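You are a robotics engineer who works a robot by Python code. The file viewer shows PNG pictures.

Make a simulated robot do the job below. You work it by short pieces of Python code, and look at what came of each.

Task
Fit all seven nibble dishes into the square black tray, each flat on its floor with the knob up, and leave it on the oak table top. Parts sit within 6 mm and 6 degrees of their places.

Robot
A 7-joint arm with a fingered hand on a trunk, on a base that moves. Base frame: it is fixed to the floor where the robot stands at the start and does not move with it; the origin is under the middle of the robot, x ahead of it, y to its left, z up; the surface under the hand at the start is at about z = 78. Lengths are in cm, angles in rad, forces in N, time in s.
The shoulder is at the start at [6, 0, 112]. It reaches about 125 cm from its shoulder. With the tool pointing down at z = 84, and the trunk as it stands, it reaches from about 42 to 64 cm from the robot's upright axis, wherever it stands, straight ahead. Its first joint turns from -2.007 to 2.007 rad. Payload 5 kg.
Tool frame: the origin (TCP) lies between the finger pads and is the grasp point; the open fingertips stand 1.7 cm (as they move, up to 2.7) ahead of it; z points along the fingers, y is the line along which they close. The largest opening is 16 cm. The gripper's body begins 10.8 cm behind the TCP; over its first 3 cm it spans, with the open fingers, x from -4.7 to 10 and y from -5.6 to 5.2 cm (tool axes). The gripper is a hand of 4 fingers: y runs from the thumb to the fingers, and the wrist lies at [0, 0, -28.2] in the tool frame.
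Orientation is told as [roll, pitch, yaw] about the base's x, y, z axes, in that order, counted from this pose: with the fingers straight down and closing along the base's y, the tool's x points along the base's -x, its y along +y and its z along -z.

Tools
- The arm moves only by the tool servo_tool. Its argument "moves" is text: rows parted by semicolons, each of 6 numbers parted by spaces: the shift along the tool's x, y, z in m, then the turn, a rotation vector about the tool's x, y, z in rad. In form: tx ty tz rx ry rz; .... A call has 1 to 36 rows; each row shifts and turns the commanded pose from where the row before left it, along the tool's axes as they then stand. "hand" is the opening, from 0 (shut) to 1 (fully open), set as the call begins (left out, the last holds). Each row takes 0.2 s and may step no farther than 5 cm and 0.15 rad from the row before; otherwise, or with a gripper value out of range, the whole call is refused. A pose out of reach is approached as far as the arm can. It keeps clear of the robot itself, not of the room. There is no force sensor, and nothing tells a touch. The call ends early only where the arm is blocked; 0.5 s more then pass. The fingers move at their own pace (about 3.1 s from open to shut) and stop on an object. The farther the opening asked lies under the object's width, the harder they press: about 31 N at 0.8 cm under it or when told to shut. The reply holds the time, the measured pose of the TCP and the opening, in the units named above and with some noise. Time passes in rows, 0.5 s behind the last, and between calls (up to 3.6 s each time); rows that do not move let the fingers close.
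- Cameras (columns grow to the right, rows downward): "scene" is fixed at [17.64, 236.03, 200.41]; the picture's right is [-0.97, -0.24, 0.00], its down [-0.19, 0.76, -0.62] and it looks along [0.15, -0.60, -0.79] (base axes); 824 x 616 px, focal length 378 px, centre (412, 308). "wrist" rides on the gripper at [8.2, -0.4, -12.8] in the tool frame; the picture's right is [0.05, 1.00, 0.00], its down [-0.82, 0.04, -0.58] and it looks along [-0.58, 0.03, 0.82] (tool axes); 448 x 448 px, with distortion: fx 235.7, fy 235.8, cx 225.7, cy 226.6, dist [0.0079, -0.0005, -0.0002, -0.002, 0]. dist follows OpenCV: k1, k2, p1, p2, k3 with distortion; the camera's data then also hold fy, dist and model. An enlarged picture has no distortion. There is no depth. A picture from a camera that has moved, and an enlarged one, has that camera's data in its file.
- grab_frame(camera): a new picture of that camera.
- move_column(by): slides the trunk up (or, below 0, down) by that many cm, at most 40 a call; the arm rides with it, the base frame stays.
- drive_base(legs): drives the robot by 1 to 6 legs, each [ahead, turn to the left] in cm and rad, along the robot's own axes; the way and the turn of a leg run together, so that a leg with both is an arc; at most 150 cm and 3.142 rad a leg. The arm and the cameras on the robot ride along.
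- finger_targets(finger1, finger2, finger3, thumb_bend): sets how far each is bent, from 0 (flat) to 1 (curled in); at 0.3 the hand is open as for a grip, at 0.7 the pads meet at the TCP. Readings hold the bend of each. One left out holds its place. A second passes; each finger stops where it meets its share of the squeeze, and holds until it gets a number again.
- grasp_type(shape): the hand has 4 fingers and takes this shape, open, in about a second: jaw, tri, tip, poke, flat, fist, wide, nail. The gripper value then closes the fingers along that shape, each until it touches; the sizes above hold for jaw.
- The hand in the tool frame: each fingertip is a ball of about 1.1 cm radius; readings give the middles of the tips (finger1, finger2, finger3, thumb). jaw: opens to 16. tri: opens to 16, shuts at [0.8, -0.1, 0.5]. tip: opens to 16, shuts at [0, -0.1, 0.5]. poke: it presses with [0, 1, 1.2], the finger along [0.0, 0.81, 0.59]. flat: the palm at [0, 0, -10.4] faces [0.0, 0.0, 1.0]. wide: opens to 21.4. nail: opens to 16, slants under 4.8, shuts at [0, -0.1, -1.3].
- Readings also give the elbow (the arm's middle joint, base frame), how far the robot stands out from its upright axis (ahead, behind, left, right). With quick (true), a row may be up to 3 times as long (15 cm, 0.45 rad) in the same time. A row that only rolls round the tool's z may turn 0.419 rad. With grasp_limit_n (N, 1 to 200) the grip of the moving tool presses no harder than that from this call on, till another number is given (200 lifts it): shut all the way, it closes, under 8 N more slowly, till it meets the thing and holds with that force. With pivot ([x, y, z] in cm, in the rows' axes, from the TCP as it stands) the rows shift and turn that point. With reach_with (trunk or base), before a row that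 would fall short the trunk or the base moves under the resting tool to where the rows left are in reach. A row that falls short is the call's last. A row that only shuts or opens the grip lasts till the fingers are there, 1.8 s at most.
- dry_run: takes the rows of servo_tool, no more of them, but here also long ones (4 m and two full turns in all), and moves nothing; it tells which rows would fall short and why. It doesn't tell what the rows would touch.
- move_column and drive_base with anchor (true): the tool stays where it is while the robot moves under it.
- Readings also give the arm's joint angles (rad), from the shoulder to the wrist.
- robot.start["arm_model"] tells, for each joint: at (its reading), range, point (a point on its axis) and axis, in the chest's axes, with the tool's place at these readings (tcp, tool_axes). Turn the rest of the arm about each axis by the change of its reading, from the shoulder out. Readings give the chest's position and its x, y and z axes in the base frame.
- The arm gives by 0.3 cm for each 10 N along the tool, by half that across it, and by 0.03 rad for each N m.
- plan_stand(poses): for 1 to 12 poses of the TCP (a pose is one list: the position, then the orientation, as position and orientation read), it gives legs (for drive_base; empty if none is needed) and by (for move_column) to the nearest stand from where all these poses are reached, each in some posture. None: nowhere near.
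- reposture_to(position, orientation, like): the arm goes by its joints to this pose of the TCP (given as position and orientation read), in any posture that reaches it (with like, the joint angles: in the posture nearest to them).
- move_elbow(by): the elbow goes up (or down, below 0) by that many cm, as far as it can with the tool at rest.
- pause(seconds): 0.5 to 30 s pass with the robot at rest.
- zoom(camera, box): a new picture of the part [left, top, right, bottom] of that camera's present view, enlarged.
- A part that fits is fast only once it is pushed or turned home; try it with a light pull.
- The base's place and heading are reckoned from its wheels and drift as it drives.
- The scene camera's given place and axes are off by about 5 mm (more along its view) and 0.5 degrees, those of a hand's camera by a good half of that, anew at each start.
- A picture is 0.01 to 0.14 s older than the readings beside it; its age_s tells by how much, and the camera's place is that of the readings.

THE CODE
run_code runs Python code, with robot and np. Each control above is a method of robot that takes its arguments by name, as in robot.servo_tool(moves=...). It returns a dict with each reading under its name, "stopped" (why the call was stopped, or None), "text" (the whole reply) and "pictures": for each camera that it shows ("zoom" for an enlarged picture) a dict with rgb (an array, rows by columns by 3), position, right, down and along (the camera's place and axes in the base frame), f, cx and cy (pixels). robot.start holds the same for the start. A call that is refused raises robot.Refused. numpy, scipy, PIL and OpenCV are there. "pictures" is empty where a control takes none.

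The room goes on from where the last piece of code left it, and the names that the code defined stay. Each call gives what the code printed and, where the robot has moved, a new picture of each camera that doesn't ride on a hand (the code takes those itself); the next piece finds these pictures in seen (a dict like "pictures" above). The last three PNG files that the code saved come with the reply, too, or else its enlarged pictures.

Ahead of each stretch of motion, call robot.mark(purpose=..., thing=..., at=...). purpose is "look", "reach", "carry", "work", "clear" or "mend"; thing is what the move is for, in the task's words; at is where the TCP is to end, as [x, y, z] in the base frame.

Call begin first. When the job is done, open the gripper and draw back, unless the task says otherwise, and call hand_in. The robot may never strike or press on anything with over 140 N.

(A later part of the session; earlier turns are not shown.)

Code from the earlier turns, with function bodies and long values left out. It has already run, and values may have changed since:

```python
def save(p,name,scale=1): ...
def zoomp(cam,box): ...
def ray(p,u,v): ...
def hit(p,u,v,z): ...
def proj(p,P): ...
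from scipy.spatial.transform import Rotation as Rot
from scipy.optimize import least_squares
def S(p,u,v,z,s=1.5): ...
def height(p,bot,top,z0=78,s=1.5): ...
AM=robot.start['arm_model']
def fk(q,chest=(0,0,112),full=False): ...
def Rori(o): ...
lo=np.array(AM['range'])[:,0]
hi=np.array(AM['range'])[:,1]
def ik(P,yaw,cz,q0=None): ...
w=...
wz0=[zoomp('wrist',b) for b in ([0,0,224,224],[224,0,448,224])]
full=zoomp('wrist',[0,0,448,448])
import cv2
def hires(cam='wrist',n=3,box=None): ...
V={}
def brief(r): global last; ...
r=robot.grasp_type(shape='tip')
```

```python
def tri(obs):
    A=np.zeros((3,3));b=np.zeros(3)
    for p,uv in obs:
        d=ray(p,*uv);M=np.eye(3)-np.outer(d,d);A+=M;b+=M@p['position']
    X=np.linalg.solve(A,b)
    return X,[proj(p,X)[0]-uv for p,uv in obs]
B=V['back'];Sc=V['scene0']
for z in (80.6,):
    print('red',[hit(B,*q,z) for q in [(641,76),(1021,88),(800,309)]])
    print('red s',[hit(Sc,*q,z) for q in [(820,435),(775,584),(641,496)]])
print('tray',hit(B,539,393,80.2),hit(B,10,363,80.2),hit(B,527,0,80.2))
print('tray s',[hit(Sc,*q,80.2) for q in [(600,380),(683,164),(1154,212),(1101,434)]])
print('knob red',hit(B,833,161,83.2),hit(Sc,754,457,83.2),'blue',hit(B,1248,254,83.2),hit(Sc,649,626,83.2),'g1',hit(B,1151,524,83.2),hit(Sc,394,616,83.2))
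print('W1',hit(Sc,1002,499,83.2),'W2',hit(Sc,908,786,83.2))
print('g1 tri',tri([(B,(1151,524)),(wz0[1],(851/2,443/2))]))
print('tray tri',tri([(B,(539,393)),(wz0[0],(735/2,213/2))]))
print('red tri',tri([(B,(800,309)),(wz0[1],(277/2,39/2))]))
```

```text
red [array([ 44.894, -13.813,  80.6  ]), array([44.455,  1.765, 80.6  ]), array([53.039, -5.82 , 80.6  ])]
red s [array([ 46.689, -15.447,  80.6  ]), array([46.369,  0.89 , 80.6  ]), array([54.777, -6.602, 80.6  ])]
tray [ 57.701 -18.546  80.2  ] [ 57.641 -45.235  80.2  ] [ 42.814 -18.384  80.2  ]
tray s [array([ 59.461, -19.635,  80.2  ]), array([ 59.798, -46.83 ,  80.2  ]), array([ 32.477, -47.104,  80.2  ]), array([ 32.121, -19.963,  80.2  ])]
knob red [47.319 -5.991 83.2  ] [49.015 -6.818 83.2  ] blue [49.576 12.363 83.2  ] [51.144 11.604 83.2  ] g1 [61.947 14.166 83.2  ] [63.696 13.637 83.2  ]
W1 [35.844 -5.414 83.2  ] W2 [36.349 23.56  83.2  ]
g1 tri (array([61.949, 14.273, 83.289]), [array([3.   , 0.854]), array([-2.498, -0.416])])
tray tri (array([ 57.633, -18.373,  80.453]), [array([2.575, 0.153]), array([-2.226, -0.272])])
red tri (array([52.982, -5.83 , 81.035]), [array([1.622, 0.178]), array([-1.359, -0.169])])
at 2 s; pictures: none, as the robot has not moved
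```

```python
def camR(p):
    R=np.stack([p['right'],p['down'],p['along']],1);U,_,Vt=np.linalg.svd(R);return U@Vt
def pose_now():
    return np.array(last['position'],float),Rori(last['orientation'])
def rows_from(poses,P0,Rm):
    rows=[];P=P0;R=Rm
    for Pn,Rn in poses:
        t=R.T@(Pn-P)/100;rv=Rot.from_matrix(R.T@Rn).as_rotvec()
        rows.append(np.r_[t,rv]);P,R=Pn,Rn
    return rows
def fmt(rows): return '; '.join(' '.join('%.5f'%x for x in r) for r in rows)
def path(wps,yaw=None,vmax=4.0,wmax=0.14,blend=3.0,acc=1.2,yaw_span=(0,1),vend=None,tilt=(0,0)):
    """polyline through wps with rounded corners, eased speed; yaw = end yaw (unwrapped)"""
    global YAW
    P0,Rm=pose_now()
    pts=[P0]+[np.array(w,float) for w in wps]
    dense=[pts[0]]
    for i in range(1,len(pts)):
        if i<len(pts)-1:
            a,b,c=pts[i-1],pts[i],pts[i+1]
            bl=blend[i-1] if np.ndim(blend) else blend
            la=np.linalg.norm(b-dense[-1]);lc=np.linalg.norm(c-b)
            d1=min(bl,la);d2=min(bl*2,lc*(0.5 if i<len(pts)-2 else 0.9)) 
            s=b+(a-b)/np.linalg.norm(a-b)*d1;e=b+(c-b)/lc*d2
            dense+=list(np.linspace(dense[-1],s,30)[1:])
            dense+=[(1-t)**2*s+2*t*(1-t)*b+t*t*e for t in np.linspace(0,1,30)[1:]]
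        else: dense+=list(np.linspace(dense[-1],pts[i],30)[1:])
    dense=np.array(dense);s=np.r_[0,np.cumsum(np.linalg.norm(np.diff(dense,axis=0),axis=1))]+np.arange(len(dense))*1e-9;L=s[-1]
    o=np.array(last['orientation'],float);y0=o[2]+2*np.pi*np.round((YAW-o[2])/(2*np.pi))
    y1=y0 if yaw is None else yaw
    a,b=yaw_span
    ss=np.linspace(0,L,600);u=np.clip((ss/L-a)/(b-a),0,1)
    k=0.15;g=np.where(u<k,u*u/(2*k),np.where(u>1-k,(1-k)-(1-u)**2/(2*k),u-k/2))/(1-k)
    yy=y0+(y1-y0)*g
    v=np.minimum(vmax,np.minimum(np.sqrt(2*acc*ss+0.1),np.sqrt(2*(acc if vend is None else vend)*(L-ss)+0.05)))
    dt=np.maximum(np.diff(ss)/v[1:],np.abs(np.diff(yy))/wmax);T=np.r_[0,np.cumsum(dt)]
    n=max(1,int(np.ceil(T[-1])));poses=[]
    for t in np.linspace(0,T[-1],n+1)[1:]:
        si=np.interp(t,T,ss);f=t/T[-1]
        poses.append((np.array([np.interp(si,s,dense[:,j]) for j in range(3)]),Rori([o[0]*(1-f)+tilt[0]*f,o[1]*(1-f)+tilt[1]*f,np.interp(t,T,yy)])))
    return rows_from(poses,P0,Rm),y1,poses
YAW=0.0
def go(wps,yaw=None,hand=None,dry=False,extra=0,lim=None,**kw):
    global YAW
    rows,y1,poses=path(wps,yaw,**kw)
    rows+= [np.zeros(6)]*extra
    if dry:
        print(len(rows),robot.dry_run(moves=fmt(rows[:36]))['text']);return poses
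    assert len(rows)<=36,len(rows)
    a=dict(moves=fmt(rows))
    if hand is not None:a['hand']=hand
    if lim is not None:a['grasp_limit_n']=lim
    r=robot.servo_tool(**a);YAW=y1;brief(r);return r
def snap(name,n=3,box=None):
    p=hires('wrist',n,box);p['tcp']=np.array(last['position']);p['ori']=np.array(last['orientation']);p['tips']=np.array(last['fingertips']);V[name]=p;return p
V['back'].update(tcp=np.array(last['position']),ori=np.array(last['orientation']),tips=np.array(last['fingertips']))
V['start'].update(tcp=np.array(robot.start['position']),ori=np.array(robot.start['orientation']),tips=np.array(robot.start['fingertips']))
go([[34.2,-4.4,95]],yaw=0,dry=True)
robot.mark(purpose='reach',thing='large white nibble dish',at=[34.2,-4.4,83.2])
r=go([[34.2,-4.4,95]],yaw=0,hand=0.27,vmax=3.0)
print(r['text'])
p=snap('W1h');save(p,'a.png');print({k:v for k,v in p.items() if k!='rgb'})
```

```text
10 every row is in reach
fingertips at the last pose, as now bent (base frame): [[31.2, 7.8, 96.3], [34.2, 4.7, 94.4], [37.2, 7.8, 96.3], [34.2, -13.6, 94.7]]
{'stopped': None, 'time_s': 5.2, 'position': [34.27, -4.39, 95.26], 'orientation': [0.0, -0.002, 0.0], 'width': 4.11, 'fingertips': [[2.89, 12.09, -1.14], [0.0, 2.22, 0.42], [-2.96, 12.2, -1.15], [-0.06, -3.44, 0.32]], 'joint angles': [0.237, 0.14, 0.129, 2.47, -0.037, 0.534, -1.648], 'robot x, y, heading': [-10.14, 0.01, 0.001], 'chest position': [-9.76, -0.15, 111.93]}
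time_s: 5.2
position: [34.27, -4.39, 95.26]
orientation: [0.0, -0.002, 0.0]
width: 4.11
shape: tip
bend: [0.04, 0.65, 0.04, 0.58]
fingertips: [[2.89, 12.09, -1.14], [0.0, 2.22, 0.42], [-2.96, 12.2, -1.15], [-0.06, -3.44, 0.32]]
joint angles: [0.237, 0.14, 0.129, 2.47, -0.037, 0.534, -1.648]
elbow: [6.96, -1.83, 160.77]
joints allow a turn about the tool's z of: [5.934, -1.396]
trunk travel left (down, up): [-47.5, 51.5]
robot x, y, heading: [-10.14, 0.01, 0.001]
stands out: [49.8, 31.0, 35.0, 35.0]
chest position: [-9.76, -0.15, 111.93]
chest axes: [[1.0, -0.0001, -0.0001], [0.0001, 1.0, 0.0], [0.0001, 0.0, 1.0]]
{'position': array([ 26.05,  -4.84, 107.9 ]), 'right': array([-0.051,  0.999,  0.001]), 'down': array([0.815, 0.041, 0.578]), 'along': array([ 0.578,  0.03 , -0.816]), 'f': 679.1, 'cx': 650.7, 'cy': 652.557005899705, 'age_s': 0.045, 'tcp': array([34.27, -4.39, 95.26]), 'ori': array([ 0.   , -0.002,  0.   ]), 'tips': array([[ 2.89, 12.09, -1.14],
       [ 0.  ,  2.22,  0.42],
       [-2.96, 12.2 , -1.15],
       [-0.06, -3.44,  0.32]])}
at 5 s; pictures: scene, a.png
```

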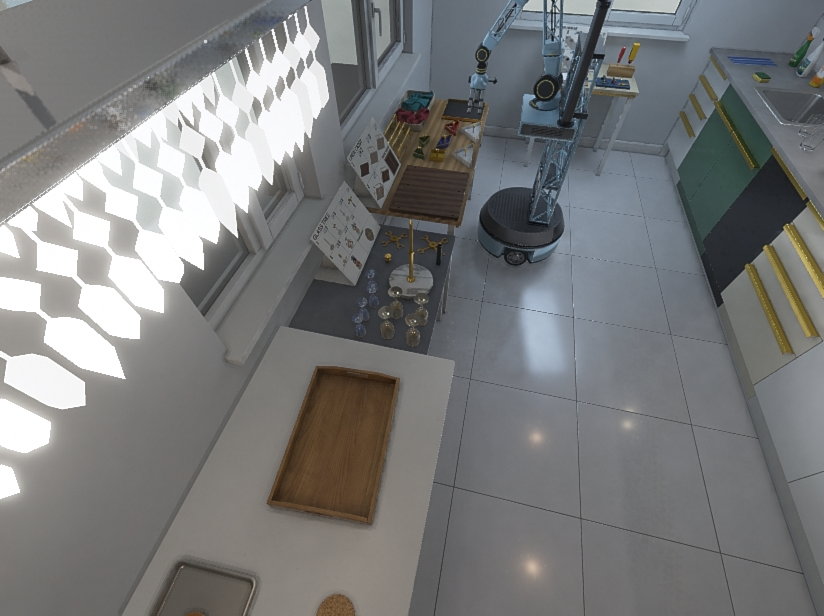

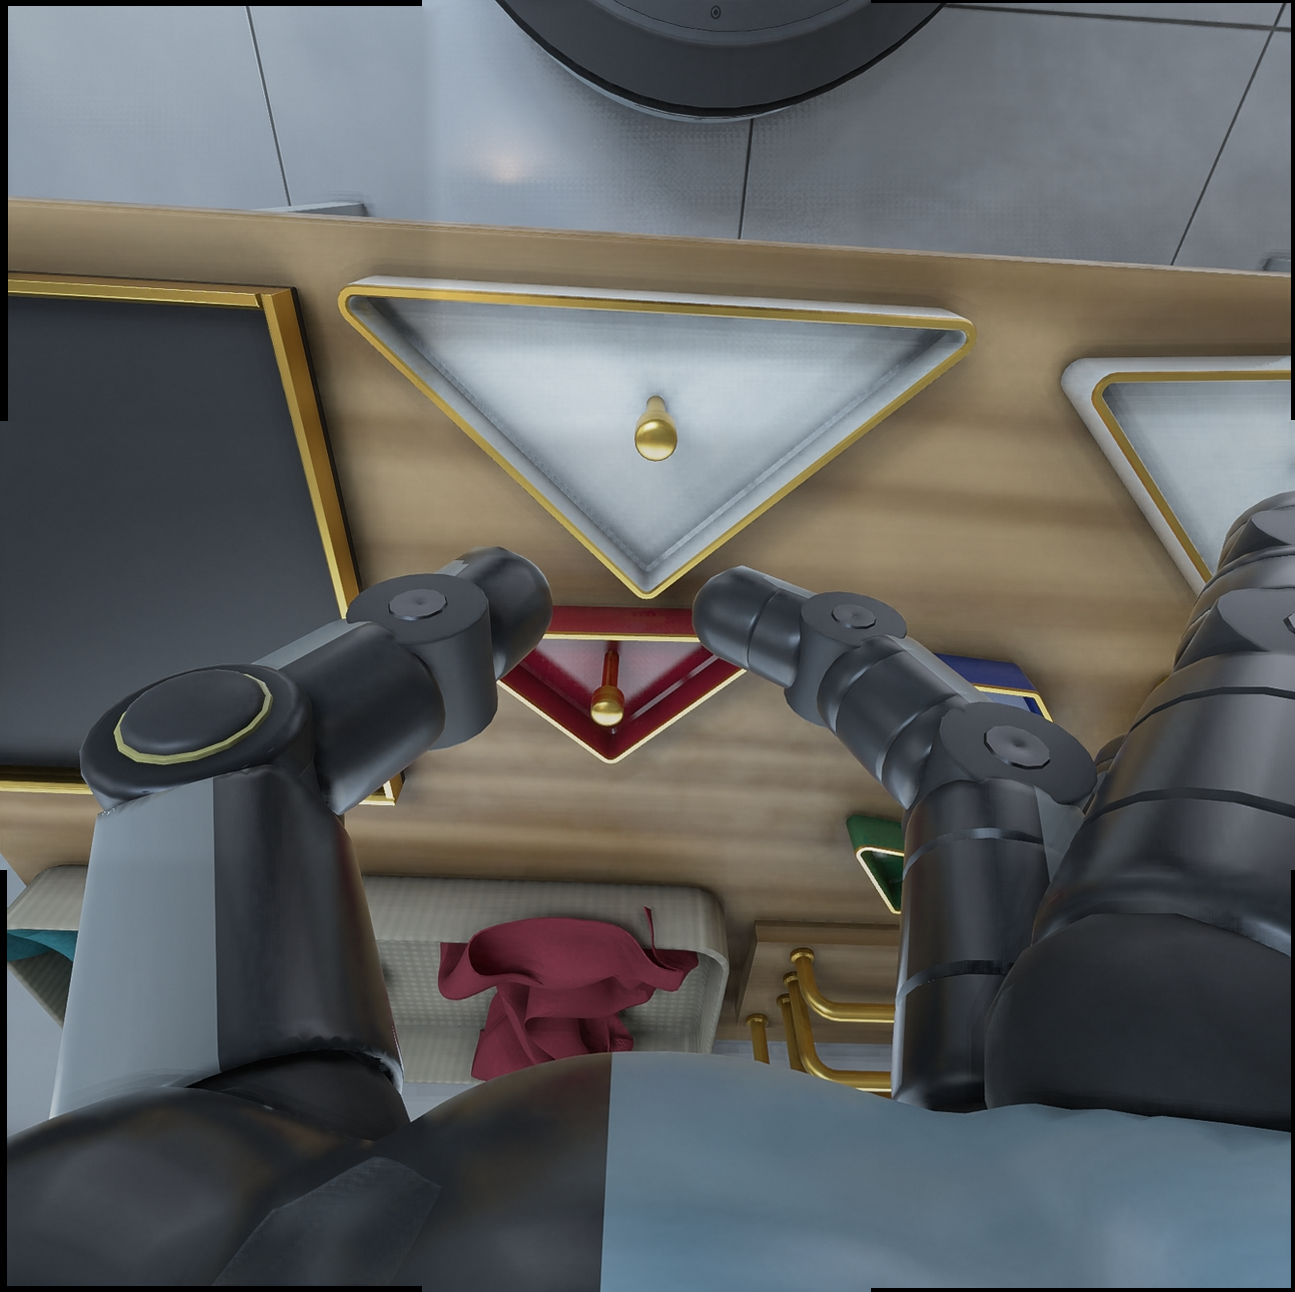

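```python
a=zoomp('wrist',[75,85,150,160]);b=zoomp('wrist',[190,120,265,215]);c=zoomp('wrist',[150,170,290,290])
save(a,'a.png',2);save(b,'b.png',2);save(c,'c.png',2)
H=V['W1h']
print('red knob',tri([(B,(833,161)),(H,(606,712))]))
print('red apex',tri([(B,(800,309)),(H,(612,764))]))
print('tray c',tri([(B,(539,393)),(H,(394,804))]))
print('W1 knob',hit(H,656,441,83.3))
print('tips',proj(H,H['tcp']+(Rori(H['ori'])@H['tips'].T).T))
```

```text
red knob (array([47.32 , -5.904, 82.925]), [array([0.631, 0.274]), array([-0.605, -0.15 ])])
red apex (array([53.078, -5.699, 80.555]), [array([2.175, 0.908]), array([-1.956, -0.712])])
tray c (array([ 57.777, -18.601,  79.897]), [array([-0.275, -0.044]), array([0.152, 0.113])])
W1 knob [34.033 -4.217 83.3  ]
tips [[1297.852  557.749]
 [ 748.637  620.021]
 [1155.567  777.877]
 [ 498.443  613.899]]
at 5 s; pictures: a.png, b.png, c.png
```

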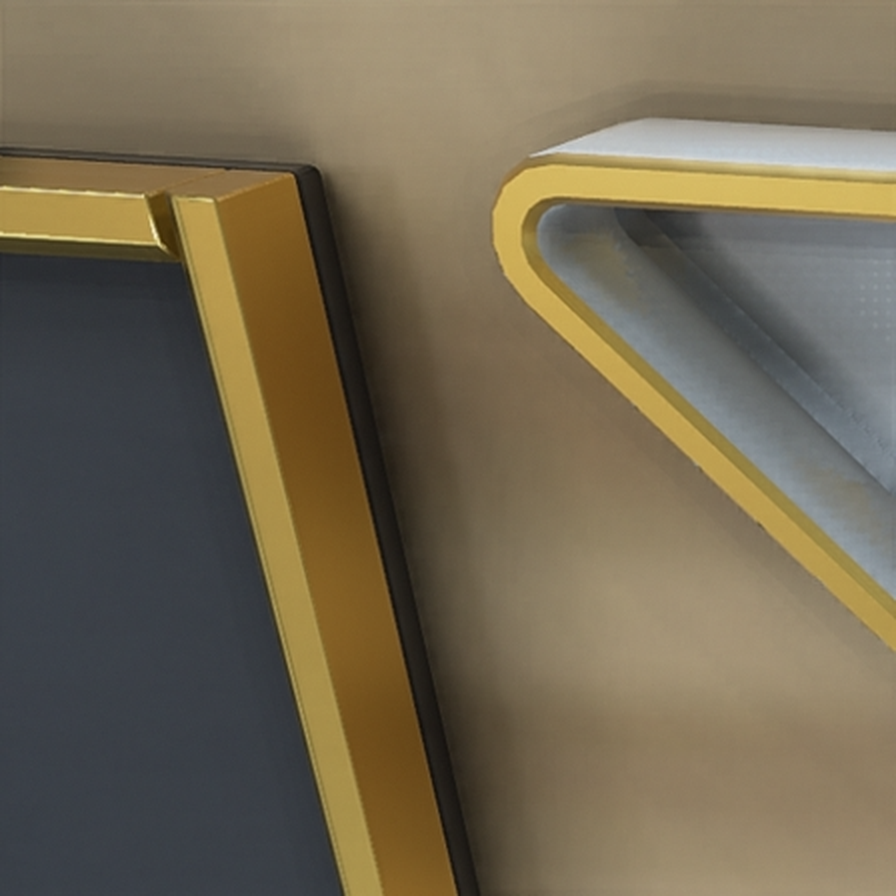

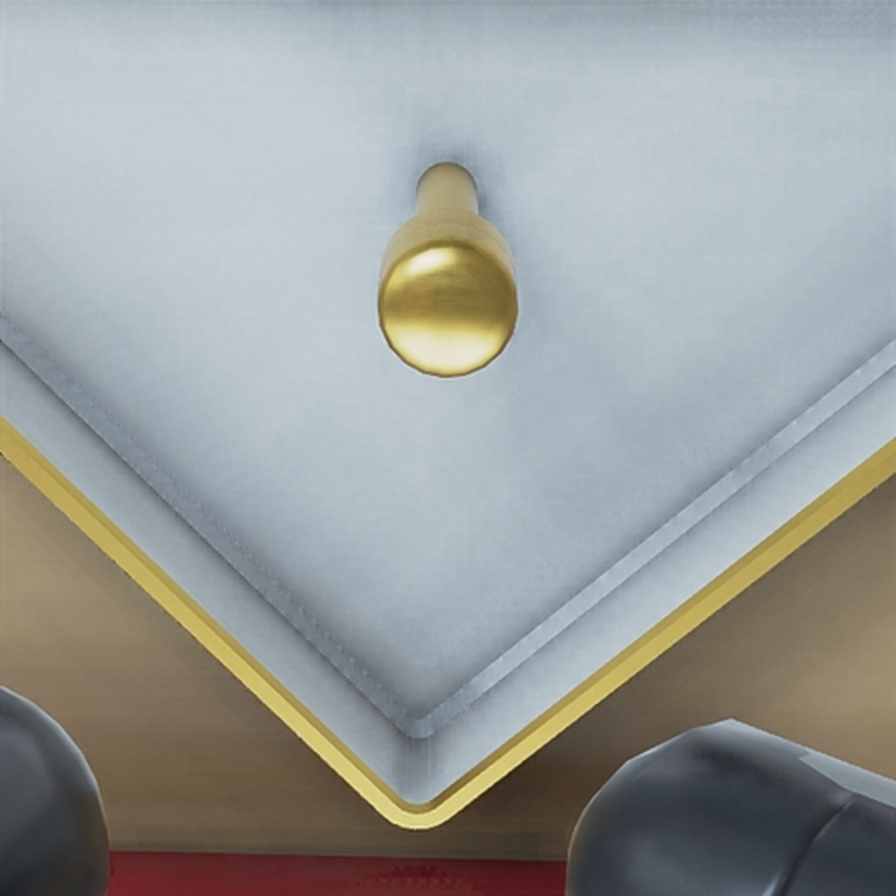

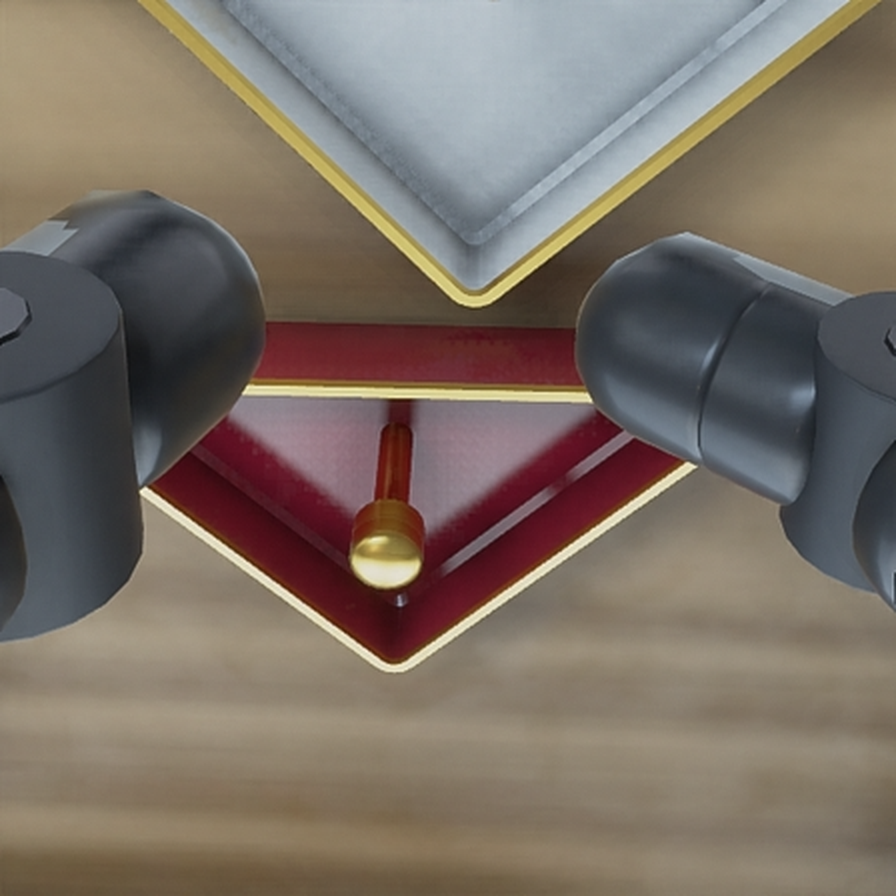

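```python
from scipy.ndimage import map_coordinates, gaussian_filter1d
def R2(a): return np.array([[np.cos(a),-np.sin(a)],[np.sin(a),np.cos(a)]])
DIM=dict(L=25.0,M=17.3,S=11.6,Q=8.5,Pa=12.0,Pb=5.8,T=26.7,h=80.45,ht=79.95)
KIND=dict(W1='L',W2='L',red='M',g1='S',g2='S',yel='Q',blue='P',tray='T')
def verts(k,D):
    if k in 'LMS':
        H=D[k];return np.array([[H/3,0],[-H/6,H/2],[-H/6,-H/2]])
    if k in 'QT':
        s=D[k]/2;return np.array([[s,s],[-s,s],[-s,-s],[s,-s]])
    a,b=D['Pa'],D['Pb']
    return np.array([[a/2-b/2,b/2],[-a/2-b/2,b/2],[-a/2+b/2,-b/2],[a/2+b/2,-b/2]])
def pts3(name,pose,e,u,D):
    k=KIND[name];v=verts(k,D);q=v[e]*(1-u[:,None])+v[(e+1)%len(v)]*u[:,None]
    q=q@R2(pose[2]).T
    z=np.full(len(q),D['ht'] if k=='T' else D['h'])
    if len(pose)>3: z=z+pose[3]+q[:,0]*pose[4]+q[:,1]*pose[5]
    return np.c_[q+pose[:2],z]
MOUNT=np.zeros(6);VC={}
def cam(name,mount=None,vc=None):
    p=V[name];m=MOUNT if mount is None else mount
    R=camR(p);o=np.array(p['position'],float)
    if 'tcp' in p:
        o=o+R@m[:3];R=R@Rot.from_rotvec(m[3:]).as_matrix()
        c=VC.get(name,np.zeros(6)) if vc is None else vc
        Rc=Rot.from_rotvec(c[3:]).as_matrix();o=p['tcp']+Rc@(o-p['tcp'])+c[:3];R=Rc@R
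    else:
        c=VC.get('scene',np.zeros(6)) if vc is None else vc
        o=o+c[:3];R=Rot.from_rotvec(c[3:]).as_matrix()@R
    return dict(position=o,right=R[:,0],down=R[:,1],along=R[:,2],f=p['f'],cx=p['cx'],cy=p['cy'],rgb=p['rgb'])
def lab(name):
    p=V[name]
    if 'lab' not in p: p['lab']=cv2.cvtColor(cv2.GaussianBlur(p['rgb'],(0,0),0.6).astype(np.float32)/255,cv2.COLOR_RGB2Lab)
    return p['lab']
def detect(view,name,pose,D,rng=0.4,step=0.6):
    c=cam(view);Lb=lab(view);k=KIND[name];v=verts(k,D);n=len(v);out=[]
    for e in range(n):
        ln=np.linalg.norm(v[(e+1)%n]-v[e])
        def mar(i):
            a=v[(i-1)%n]-v[i];b=v[(i+1)%n]-v[i];ang=np.arccos(a@b/np.linalg.norm(a)/np.linalg.norm(b));return 0.55/np.tan(ang/2)+0.35
        for s in np.arange(mar(e),ln-mar((e+1)%n),step):
            u=np.array([s-0.25,s,s+0.25])/ln;P=pts3(name,pose,np.full(3,e),u,D)
            if (P[1]-c['position'])@c['along']<3: continue
            q=proj(c,P);t=q[2]-q[0];tl=np.linalg.norm(t);t/=tl;nn=np.array([t[1],-t[0]])
            T=(P[2]-P[0]);T/=np.linalg.norm(T);N=np.array([T[1],-T[0],0])
            pw=abs((proj(c,P[1]+N*0.1)[0]-q[1])@nn)*10;ph=abs((proj(c,P[1]+[0,0,0.1])[0]-q[1])@nn)*10
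            wpx=0.29*pw+0.13*ph;Rr=rng*np.hypot(pw,ph)
            d=np.arange(-Rr-wpx-2,Rr+wpx+2,0.25);al=np.linspace(-tl/2,tl/2,9)
            X=q[1][None,None]+d[:,None,None]*nn+al[None,:,None]*t
            if X[...,0].min()<8 or X[...,1].min()<8 or X[...,0].max()>Lb.shape[1]-9 or X[...,1].max()>Lb.shape[0]-9: continue
            pr=np.stack([map_coordinates(Lb[...,j],[X[...,1],X[...,0]],order=1).mean(1) for j in range(3)],1)
            G=np.linalg.norm(gaussian_filter1d(pr*[0.7,1,1],2,axis=0,order=1),axis=1)*4
            cs=np.vstack([np.zeros(3),np.cumsum(pr,0)]);best=(0,)
            for wk in range(max(2,int(wpx*0.75*4)),int(wpx*1.3*4)+2):
                i=np.arange(len(d)-wk);m=(cs[i+wk]-cs[i])/wk;mid=(d[i]+d[i+wk])/2
                gold=np.clip((m[:,2]-14)/25,0,1)*np.clip((26-np.abs(m[:,1]-2))/10,0,1)*np.clip((m[:,0]-25)/30,0,1)
                sc=np.sqrt(G[i]*G[i+wk])*gold*(np.abs(mid)<=Rr)
                j=sc.argmax()
                if sc[j]>best[0]:best=(sc[j],mid[j],wk/4)
            if best[0]>1.2: out.append([e,u[1],*(q[1]+best[1]*nn),*nn,np.hypot(pw,ph),best[0],best[2]/wpx])
    return np.array(out).reshape(-1,9)
def resid(c,name,pose,ob,D):
    q=proj(c,pts3(name,pose,ob[:,0].astype(int),ob[:,1],D));return ((q-ob[:,2:4])*ob[:,4:6]).sum(1)/ob[:,6]
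def overlay(view,poses,fn,obs=None,crop=None,scale=1):
    c=cam(view);im=c['rgb'].copy()
    for name,pose in poses.items():
        n=len(verts(KIND[name.split('.')[0]],DIM));P=pts3(name.split('.')[0],np.array(pose),np.arange(n),np.zeros(n),DIM)
        for i in range(n):
            Q=np.linspace(P[i],P[(i+1)%n],20);Q=Q[(Q-c['position'])@c['along']>2]
            if len(Q)>1: cv2.polylines(im,[(proj(c,Q)*16).astype(np.int32)],False,(0,255,255),1,cv2.LINE_AA,4)
    for ob in (obs or []):
        for o in ob: cv2.circle(im,(int(o[2]*16),int(o[3]*16)),24,(255,0,0),-1,cv2.LINE_AA,4)
    if crop: im=im[crop[1]:crop[3],crop[0]:crop[2]]
    save(dict(rgb=im),fn,scale)
def init_tri(c,apex,a,b,z=80.5):
    A,Ba,Bb=[hit(c,*q,z)[:2] for q in (apex,a,b)];d=Bb-Ba;n=np.array([d[1],-d[0]]);n/=np.linalg.norm(n)
    if n@(A-Ba)<0:n=-n
    return np.arctan2(n[1],n[0])
# rough scene correction
sc_pts=[((754,457),(47.32,-5.95,83.0)),((1002,499),(34.1,-4.22,83.0)),((649,626),(49.58,12.5,83.0)),((394,616),(61.97,14.35,83.0)),((600,380),(57.75,-18.6,79.95)),((683,164),(57.7,-45.5,79.95)),((641,496),(53.08,-5.75,80.5))]
r=least_squares(lambda x:np.r_[np.concatenate([proj(cam('scene0',vc=x),P)[0]-uv for uv,P in sc_pts])/2,x[:3]/0.6,x[3:]/0.009],np.zeros(6));VC['scene']=r.x;print(r.x,r.fun)
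cS=cam('scene0')
kn={n:hit(cS,*q,83.0)[:2] for n,q in dict(red=(754,457),W1=(1002,499),W2=(908,786),blue=(649,626),g1=(394,616),g2=(329,766),yel=(554,793)).items()}
PO={n:np.r_[kn[n],np.radians(a)] for n,a in dict(red=1.5,W1=0.5,W2=4,blue=87,g1=-12,g2=26,yel=4).items()}
PO['tray']=np.array([44.1,-32.1,0.005])
print(PO)
overlay('scene0',PO,'a.png');overlay('W1h',PO,'b.png');overlay('back',PO,'c.png')
```

```text
[-0.18  -0.078  0.062  0.003 -0.    -0.006] [-0.051 -0.62   0.633  0.628 -0.541  0.391  0.934  0.171 -1.245  0.327  0.463  0.507 -0.171 -1.403 -0.3   -0.129  0.103  0.334 -0.053 -0.685]
{'red': array([47.293, -5.82 ,  0.026]), 'W1': array([34.18 , -4.336,  0.009]), 'W2': array([34.872, 24.369,  0.07 ]), 'blue': array([49.541, 12.413,  1.518]), 'g1': array([62.068, 14.338, -0.209]), 'g2': array([62.124, 28.892,  0.454]), 'yel': array([51.172, 28.83 ,  0.07 ]), 'tray': array([ 44.1  , -32.1  ,   0.005])}
at 5 s; pictures: a.png, b.png, c.png
```

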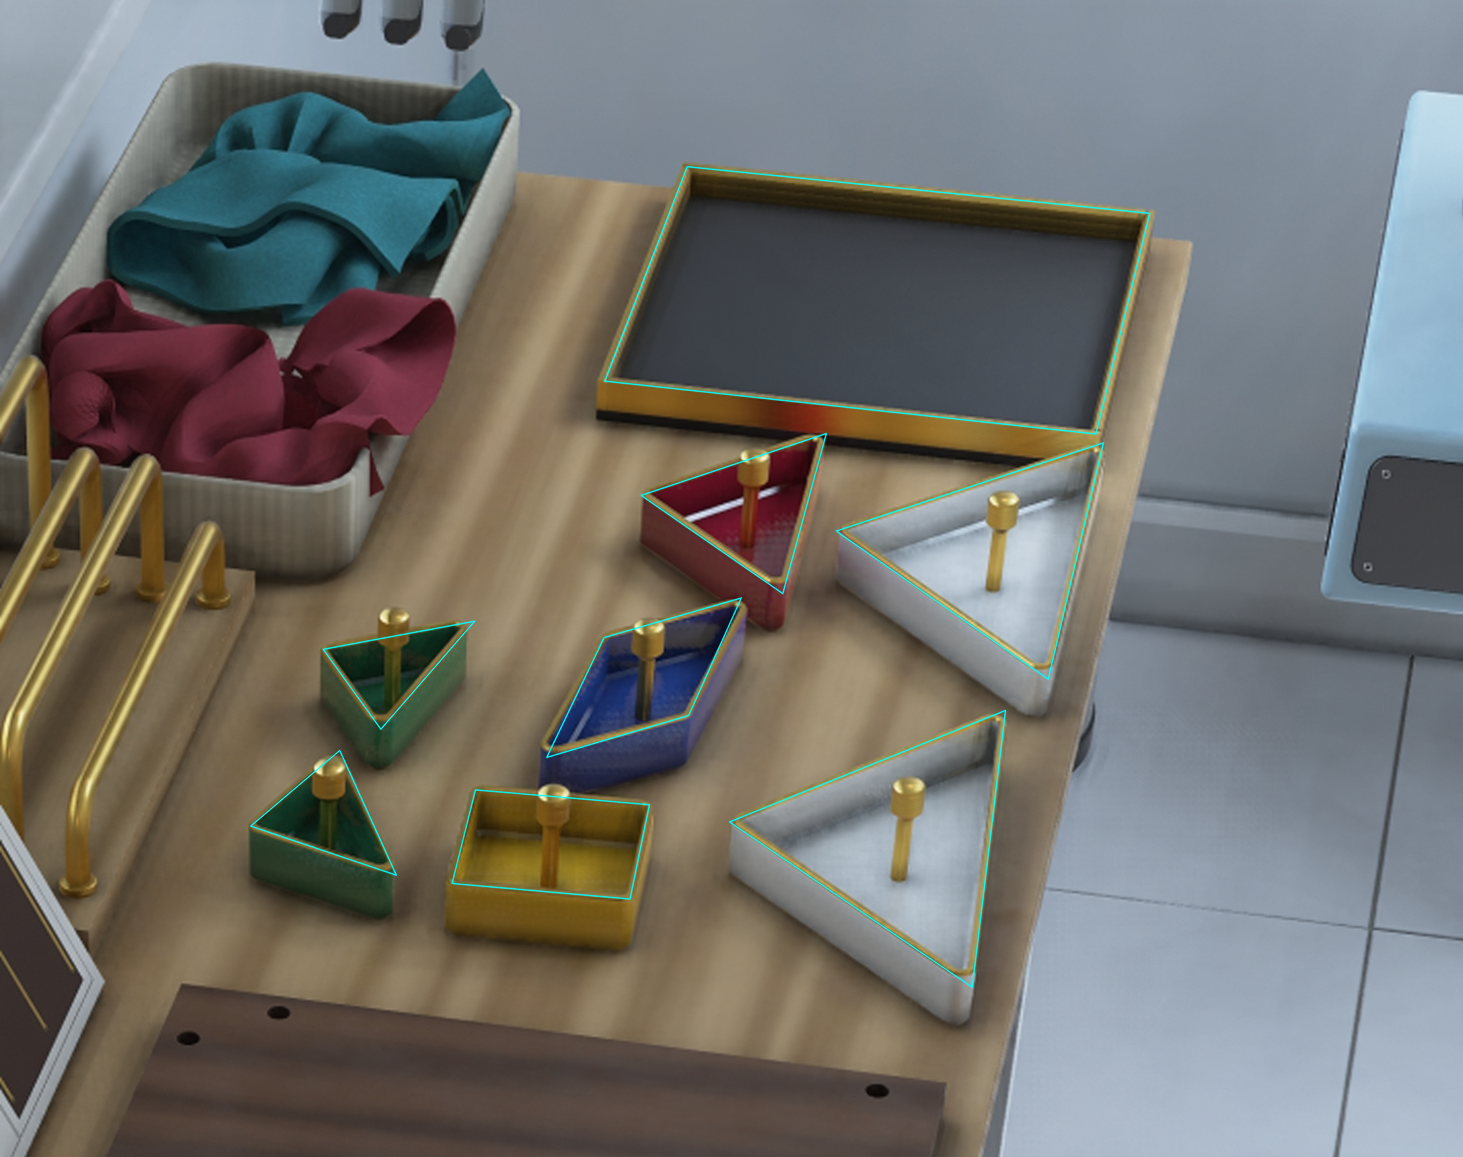

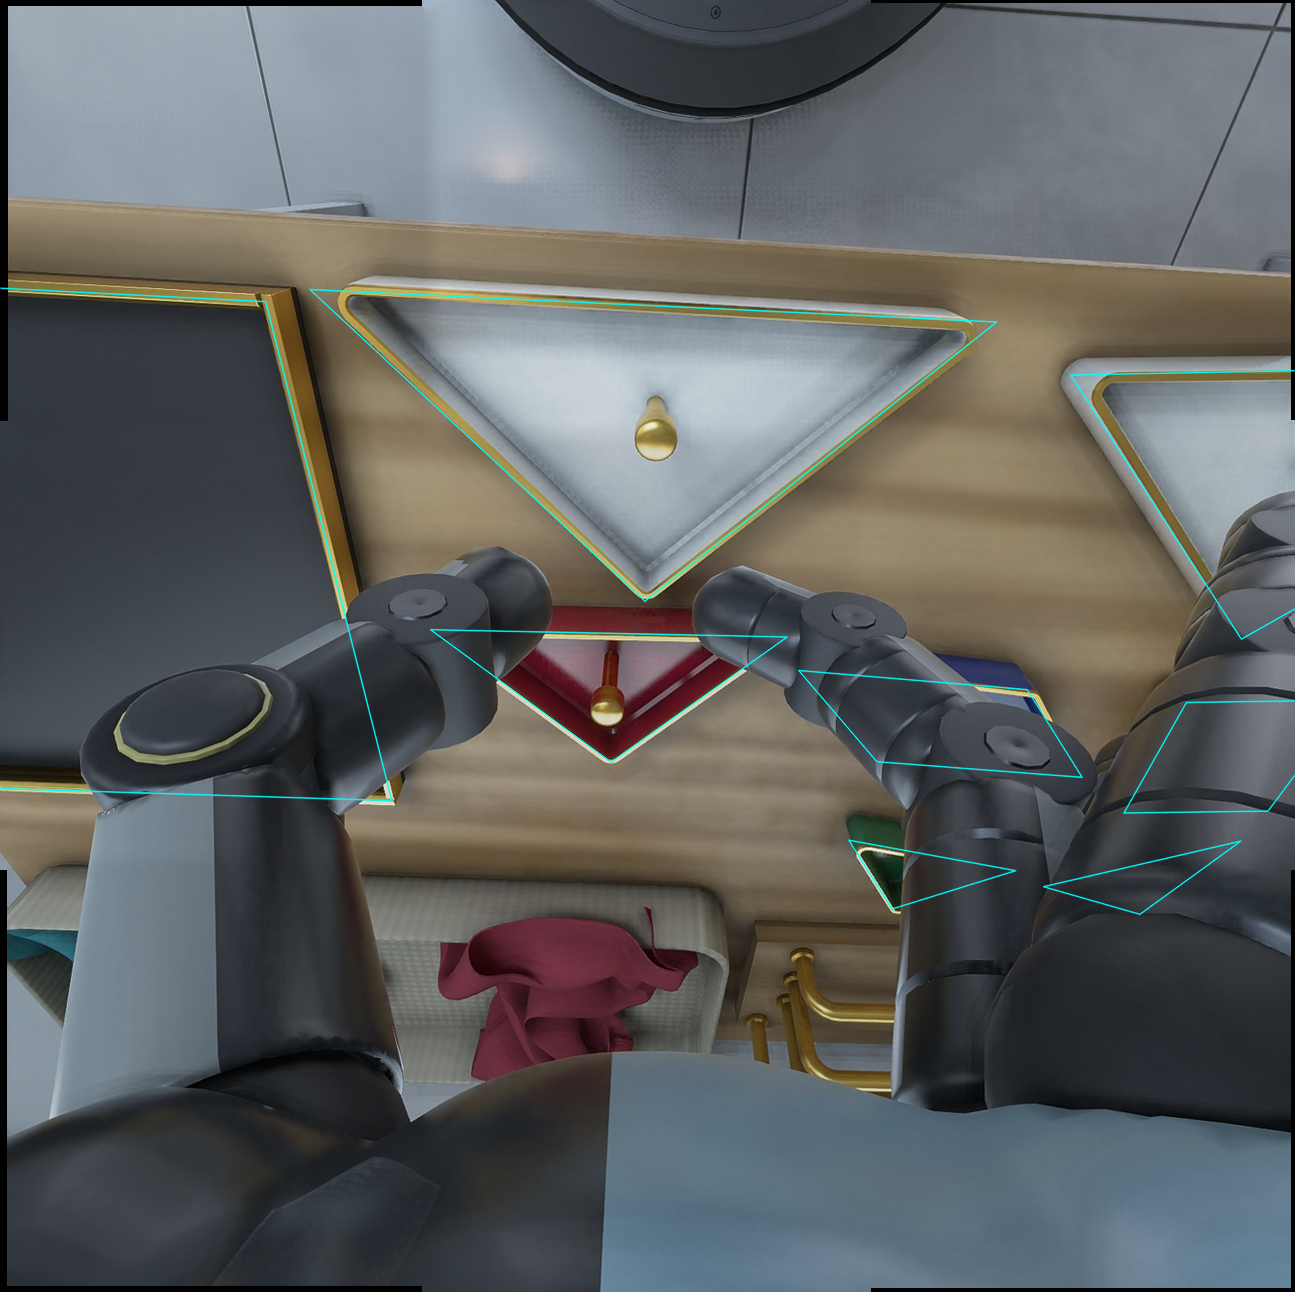

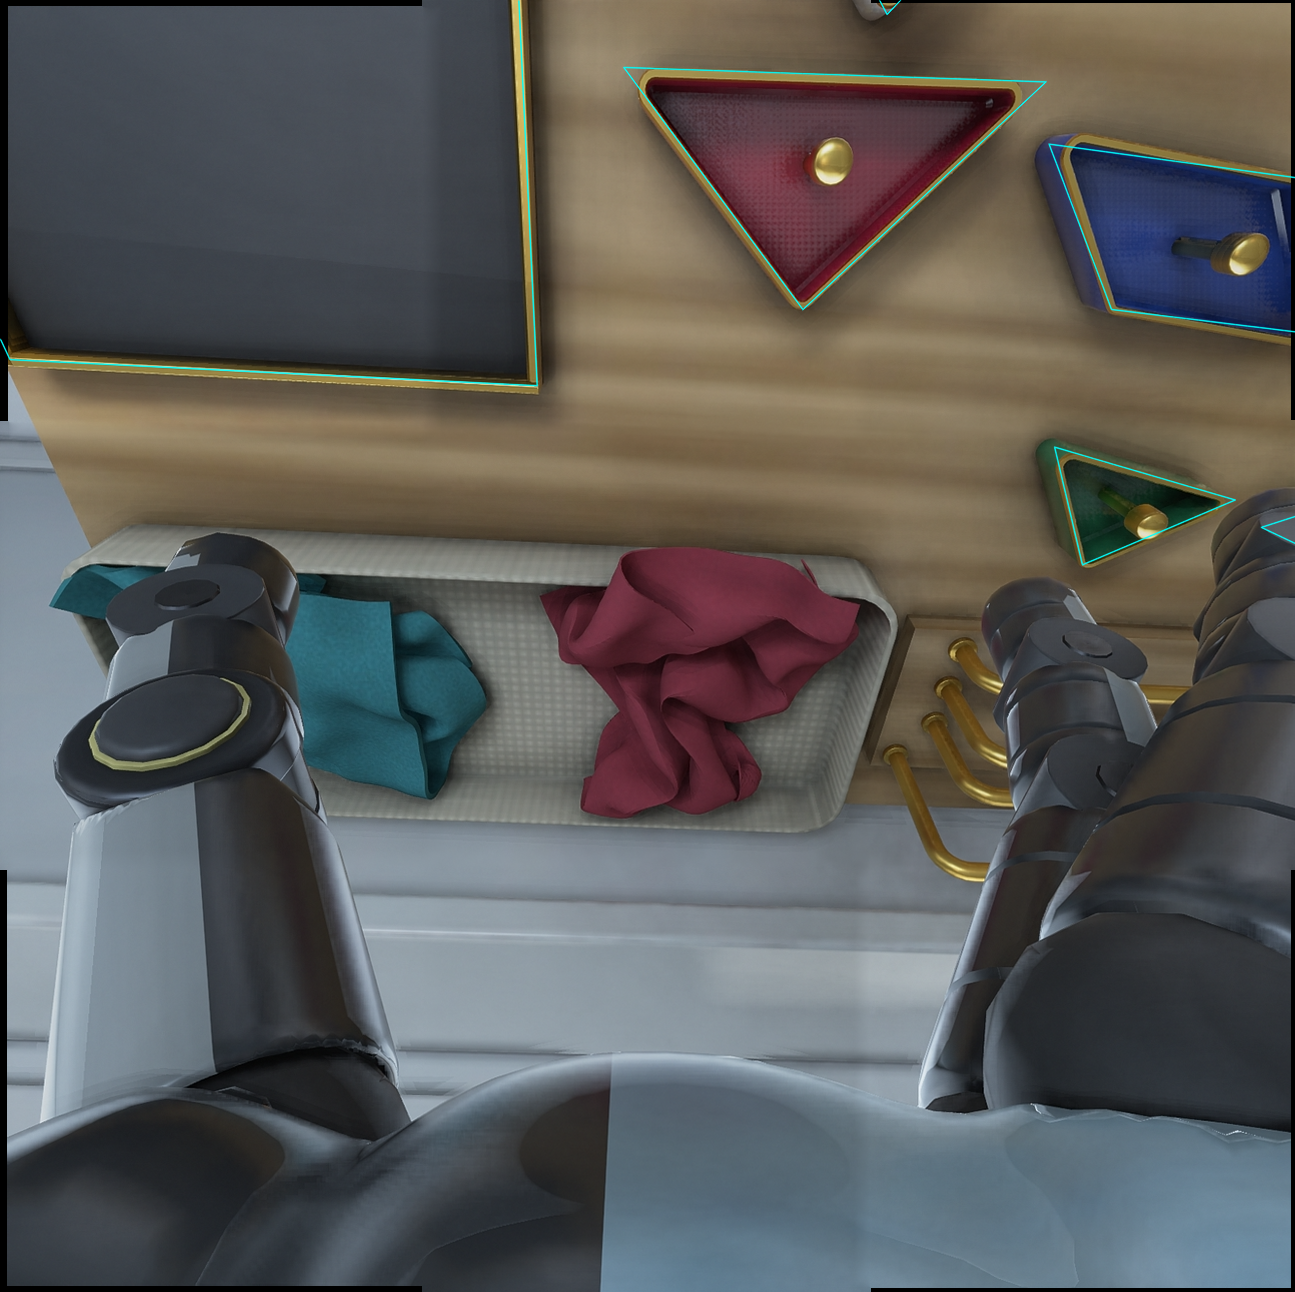

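```python
DK=['L','M','S','Q','Pa','Pb','h']
def bundle(OB,PO,fitmount=True,fitdim=True,extra=None,verbose=True):
    """OB: list of (view,key,ob); key 'name.x' -> pose PO[key]"""
    global MOUNT
    keys=sorted({k for _,k,_ in OB});views=sorted({v for v,_,_ in OB});vk=sorted({v if 'tcp' in V[v] else 'scene' for v in views})
    x0=np.concatenate([MOUNT,[DIM[k] for k in DK]]+[PO[k] for k in keys]+[VC.get(v,np.zeros(6)) for v in vk])
    M0=MOUNT.copy();D0=np.array([DIM[k] for k in DK])
    def un(x):
        D=dict(DIM);D.update(zip(DK,x[6:13]));i=13;P={}
        for k in keys:P[k]=x[i:i+len(PO[k])];i+=len(PO[k])
        C={v:x[i+6*j:i+6*j+6] for j,v in enumerate(vk)};return x[:6],D,P,C
    def f(x,parts=False):
        m,D,P,C=un(x);cs={v:cam(v,m,C[v if 'tcp' in V[v] else 'scene']) for v in views}
        rs=[resid(cs[v],k.split('.')[0],P[k],ob,D) for v,k,ob in OB]
        if parts:return rs
        rr=[]
        for (v,k,ob),r in zip(OB,rs):
            s=0.02 if 'tcp' in V[v] else 0.04
            r=r/s;rr.append(np.sign(r)*np.sqrt(np.log1p(r*r))*0.5)
        pr=[m/np.array([.25,.25,.25,.006,.006,.006]) if fitmount else (m-M0)*1e4, (x[6:13]-D0)*(0.01 if fitdim else 1e4)]
        for v in vk: pr.append(C[v]/(np.array([.6,.6,.8,.009,.009,.009]) if v=='scene' else np.array([.3,.3,.05,.001,.001,.004]) if v=='start' else np.array([.03,.03,.03,.0007,.0007,.0007])))
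        if extra: pr.append(extra(m,D,P,C))
        return np.concatenate(rr+pr)
    r=least_squares(f,x0,x_scale='jac',max_nfev=40)
    m,D,P,C=un(r.x);MOUNT=m.copy();DIM.update(D);PO.update({k:v.copy() for k,v in P.items()});VC.update({k:v.copy() for k,v in C.items()})
    if verbose:
        sd=np.sqrt(np.diag(np.linalg.pinv(r.jac.T@r.jac)))
        print('mount',MOUNT[:3],MOUNT[3:]*1000,'sd',sd[:3],sd[3:6]*1000);print({k:round(float(v),3) for k,v in DIM.items()},'sd',sd[6:13])
        print(' '.join('%s/%s:%d,%.3f'%(v,k,len(ob),np.median(np.abs(q))) for (v,k,ob),q in zip(OB,f(r.x,True))))
    return r
dishes=['W1','W2','red','blue','g1','g2','yel']
for rng in (0.45,0.2):
    OB=[]
    for v in ('scene0','start','back','W1h'):
        for n in dishes:
            ob=detect(v,n,PO[n],DIM,rng)
            if len(ob)>=4:OB.append((v,n,ob))
    bundle(OB,PO)
for k in dishes:print(k,PO[k][:2],np.degrees(PO[k][2]))
print(VC)
for v,fn in (('scene0','a.png'),('W1h','b.png'),('back','c.png')): overlay(v,{k:PO[k] for k in dishes},fn,[o for vv,_,o in OB if vv==v],crop=(200,400,1150,1050) if v=='scene0' else (300,0,1295,950))
```

```text
mount [-0.043 -0.034 -0.042] [ 2.868 -3.043 -0.63 ] sd [0.24  0.241 0.24 ] [2.247 2.223 1.57 ]
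{'L': 24.615, 'M': 17.095, 'S': 11.788, 'Q': 8.578, 'Pa': 12.339, 'Pb': 5.984, 'T': 26.7, 'h': 80.502, 'ht': 79.95} sd [0.051 0.038 0.041 0.043 0.056 0.019 0.249]
scene0/W1:89,0.006 scene0/W2:89,0.006 scene0/red:58,0.019 scene0/blue:54,0.014 scene0/g1:31,0.015 scene0/g2:19,0.005 scene0/yel:42,0.012 start/g1:23,0.005 back/red:58,0.003 back/blue:39,0.003 back/g1:32,0.003 W1h/W1:89,0.003 W1h/W2:30,0.004 W1h/red:27,0.009 W1h/blue:8,0.016 W1h/g1:4,0.056
mount [-0.041 -0.039 -0.042] [ 2.962 -2.489 -0.5  ] sd [0.239 0.241 0.24 ] [1.967 2.306 1.565]
{'L': 24.607, 'M': 17.079, 'S': 11.791, 'Q': 8.578, 'Pa': 12.289, 'Pb': 5.969, 'T': 26.7, 'h': 80.509, 'ht': 79.95} sd [0.052 0.04  0.041 0.044 0.056 0.02  0.25 ]
scene0/W1:86,0.006 scene0/W2:86,0.007 scene0/red:55,0.019 scene0/blue:56,0.011 scene0/g1:32,0.017 scene0/g2:20,0.011 scene0/yel:40,0.016 start/g1:22,0.004 back/red:55,0.003 back/blue:39,0.003 back/g1:33,0.005 W1h/W1:86,0.003 W1h/W2:29,0.004 W1h/red:28,0.023 W1h/blue:8,0.022 W1h/g1:5,0.054
W1 [34.01  -4.357] -0.05395200812002456
W2 [34.836 24.418] 3.6101806467214654
red [47.248 -6.035] 1.467600098220141
blue [49.494 12.461] 84.44518901881118
g1 [62.076 14.285] -11.794598796032615
g2 [62.121 29.004] 26.380087709426338
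yel [50.837 28.767] 3.576894028696564
{'scene': array([ 0.315,  0.249, -0.101,  0.002, -0.001, -0.009]), 'W1h': array([-0.   , -0.016,  0.   , -0.   ,  0.   ,  0.   ]), 'back': array([-0.002,  0.017,  0.003,  0.   ,  0.   , -0.   ]), 'start': array([ 0.106, -0.19 , -0.009, -0.   , -0.   , -0.   ])}
at 5 s; pictures: a.png, b.png, c.png
```

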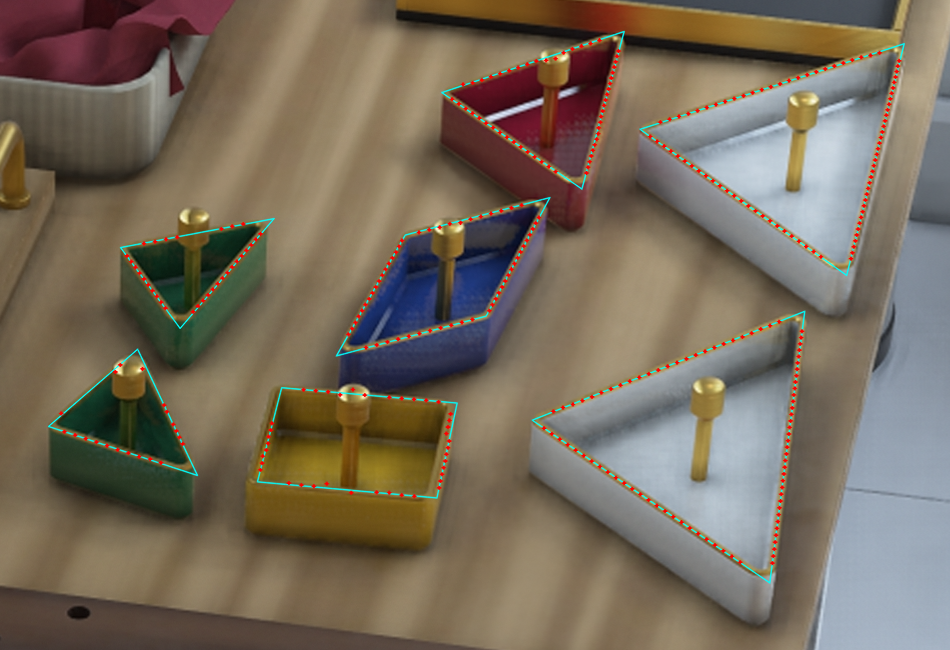

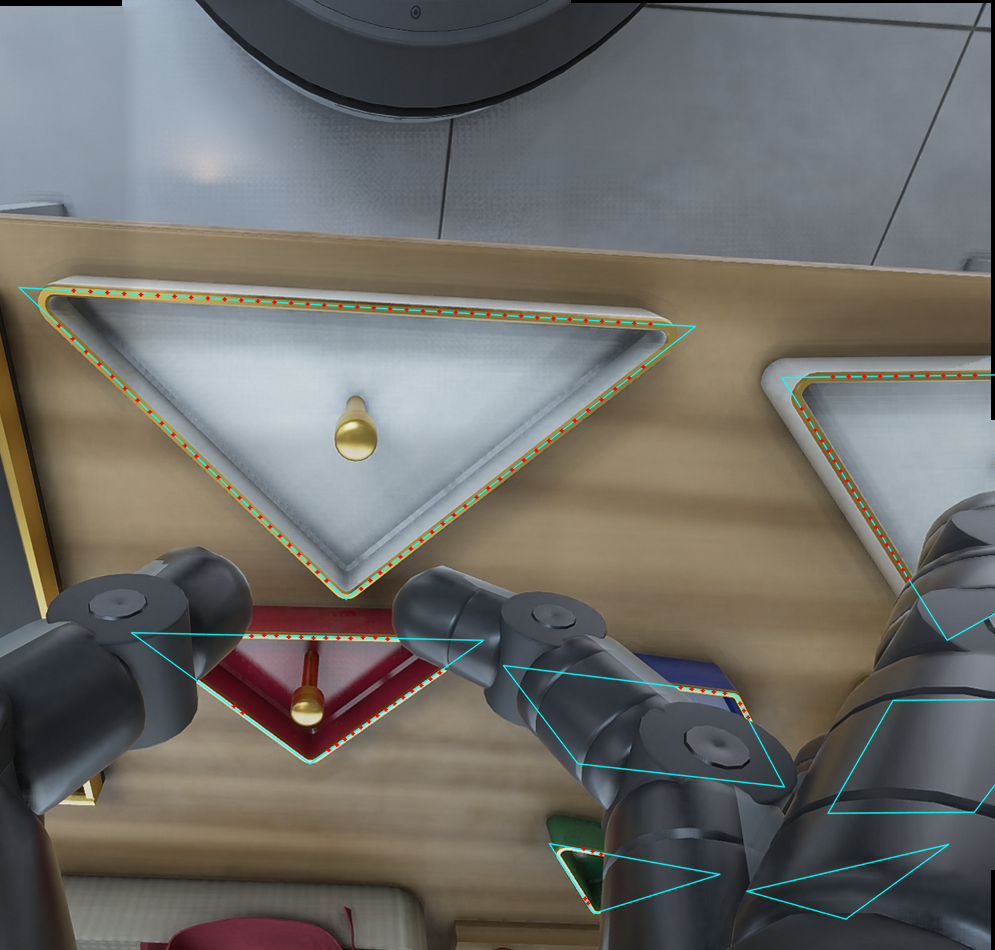

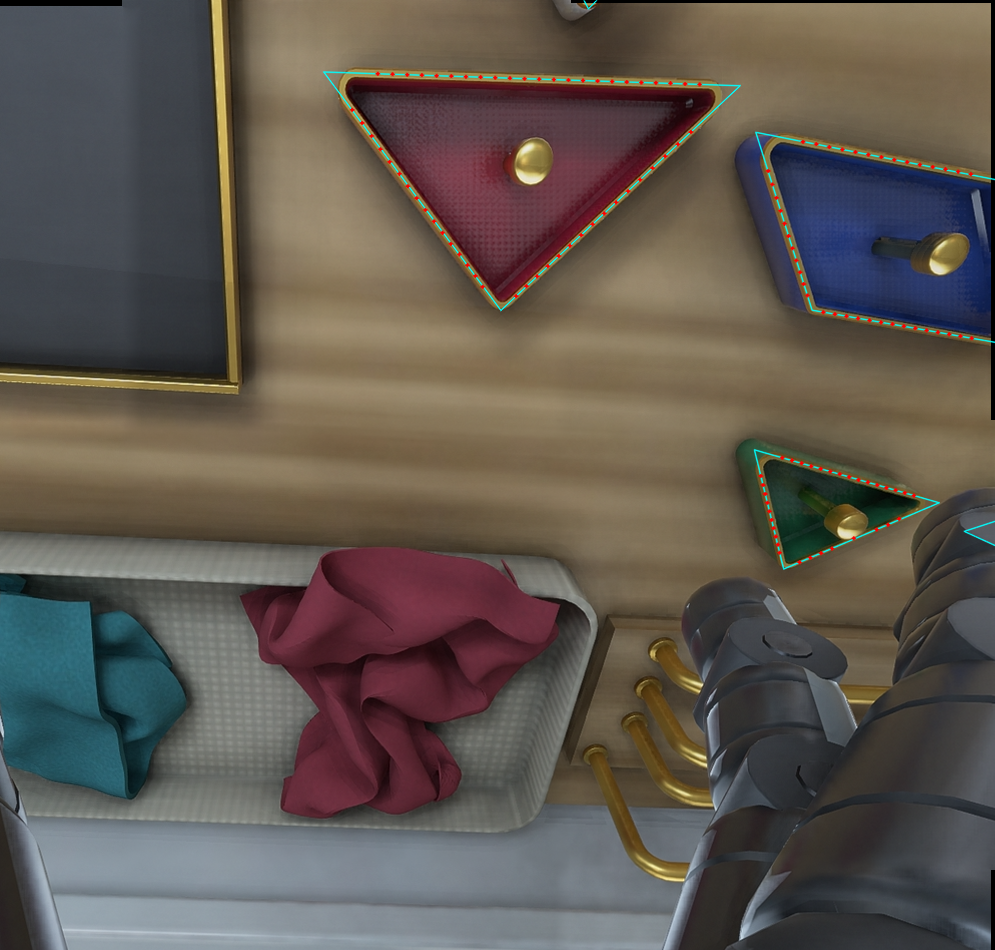

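```python
def strip(view,pose,e,z,rng=2.0,half=13.35,res=0.01):
    c=cam(view);th=pose[2]+np.pi/2*(e+1);N=np.array([np.cos(th),np.sin(th)]);T=np.array([-N[1],N[0]])
    d=np.arange(-rng,rng,res);s=np.arange(-14.5,14.5,0.03)
    P=pose[:2]+(half+d)[:,None,None]*N+s[None,:,None]*T
    q=proj(c,np.c_[P.reshape(-1,2),np.full(P.size//2,z)]).reshape(len(d),len(s),2).astype(np.float32)
    return cv2.remap(c['rgb'],q[...,0],q[...,1],cv2.INTER_LINEAR),d,s
ims=[]
for v,e in (('W1h',0),('back',0),('W1h',1),('back',3),('start',3),('scene0',1),('scene0',2),('scene0',3)):
    im,d,s=strip(v,PO['tray'],e,80.0,1.2)
    im=im.copy()
    for t in np.arange(-1,1.01,0.5): cv2.line(im,(0,int((t+1.2)*100)),(25,int((t+1.2)*100)),(255,0,0) if t==0 else (0,255,255),1)
    cv2.putText(im,f'{v} {e}',(30,20),0,0.7,(255,255,255),2);ims.append(im)
save(dict(rgb=np.vstack(ims[:4])),'a.png');save(dict(rgb=np.vstack(ims[4:])),'b.png')
```

```text
at 5 s; pictures: a.png, b.png
```

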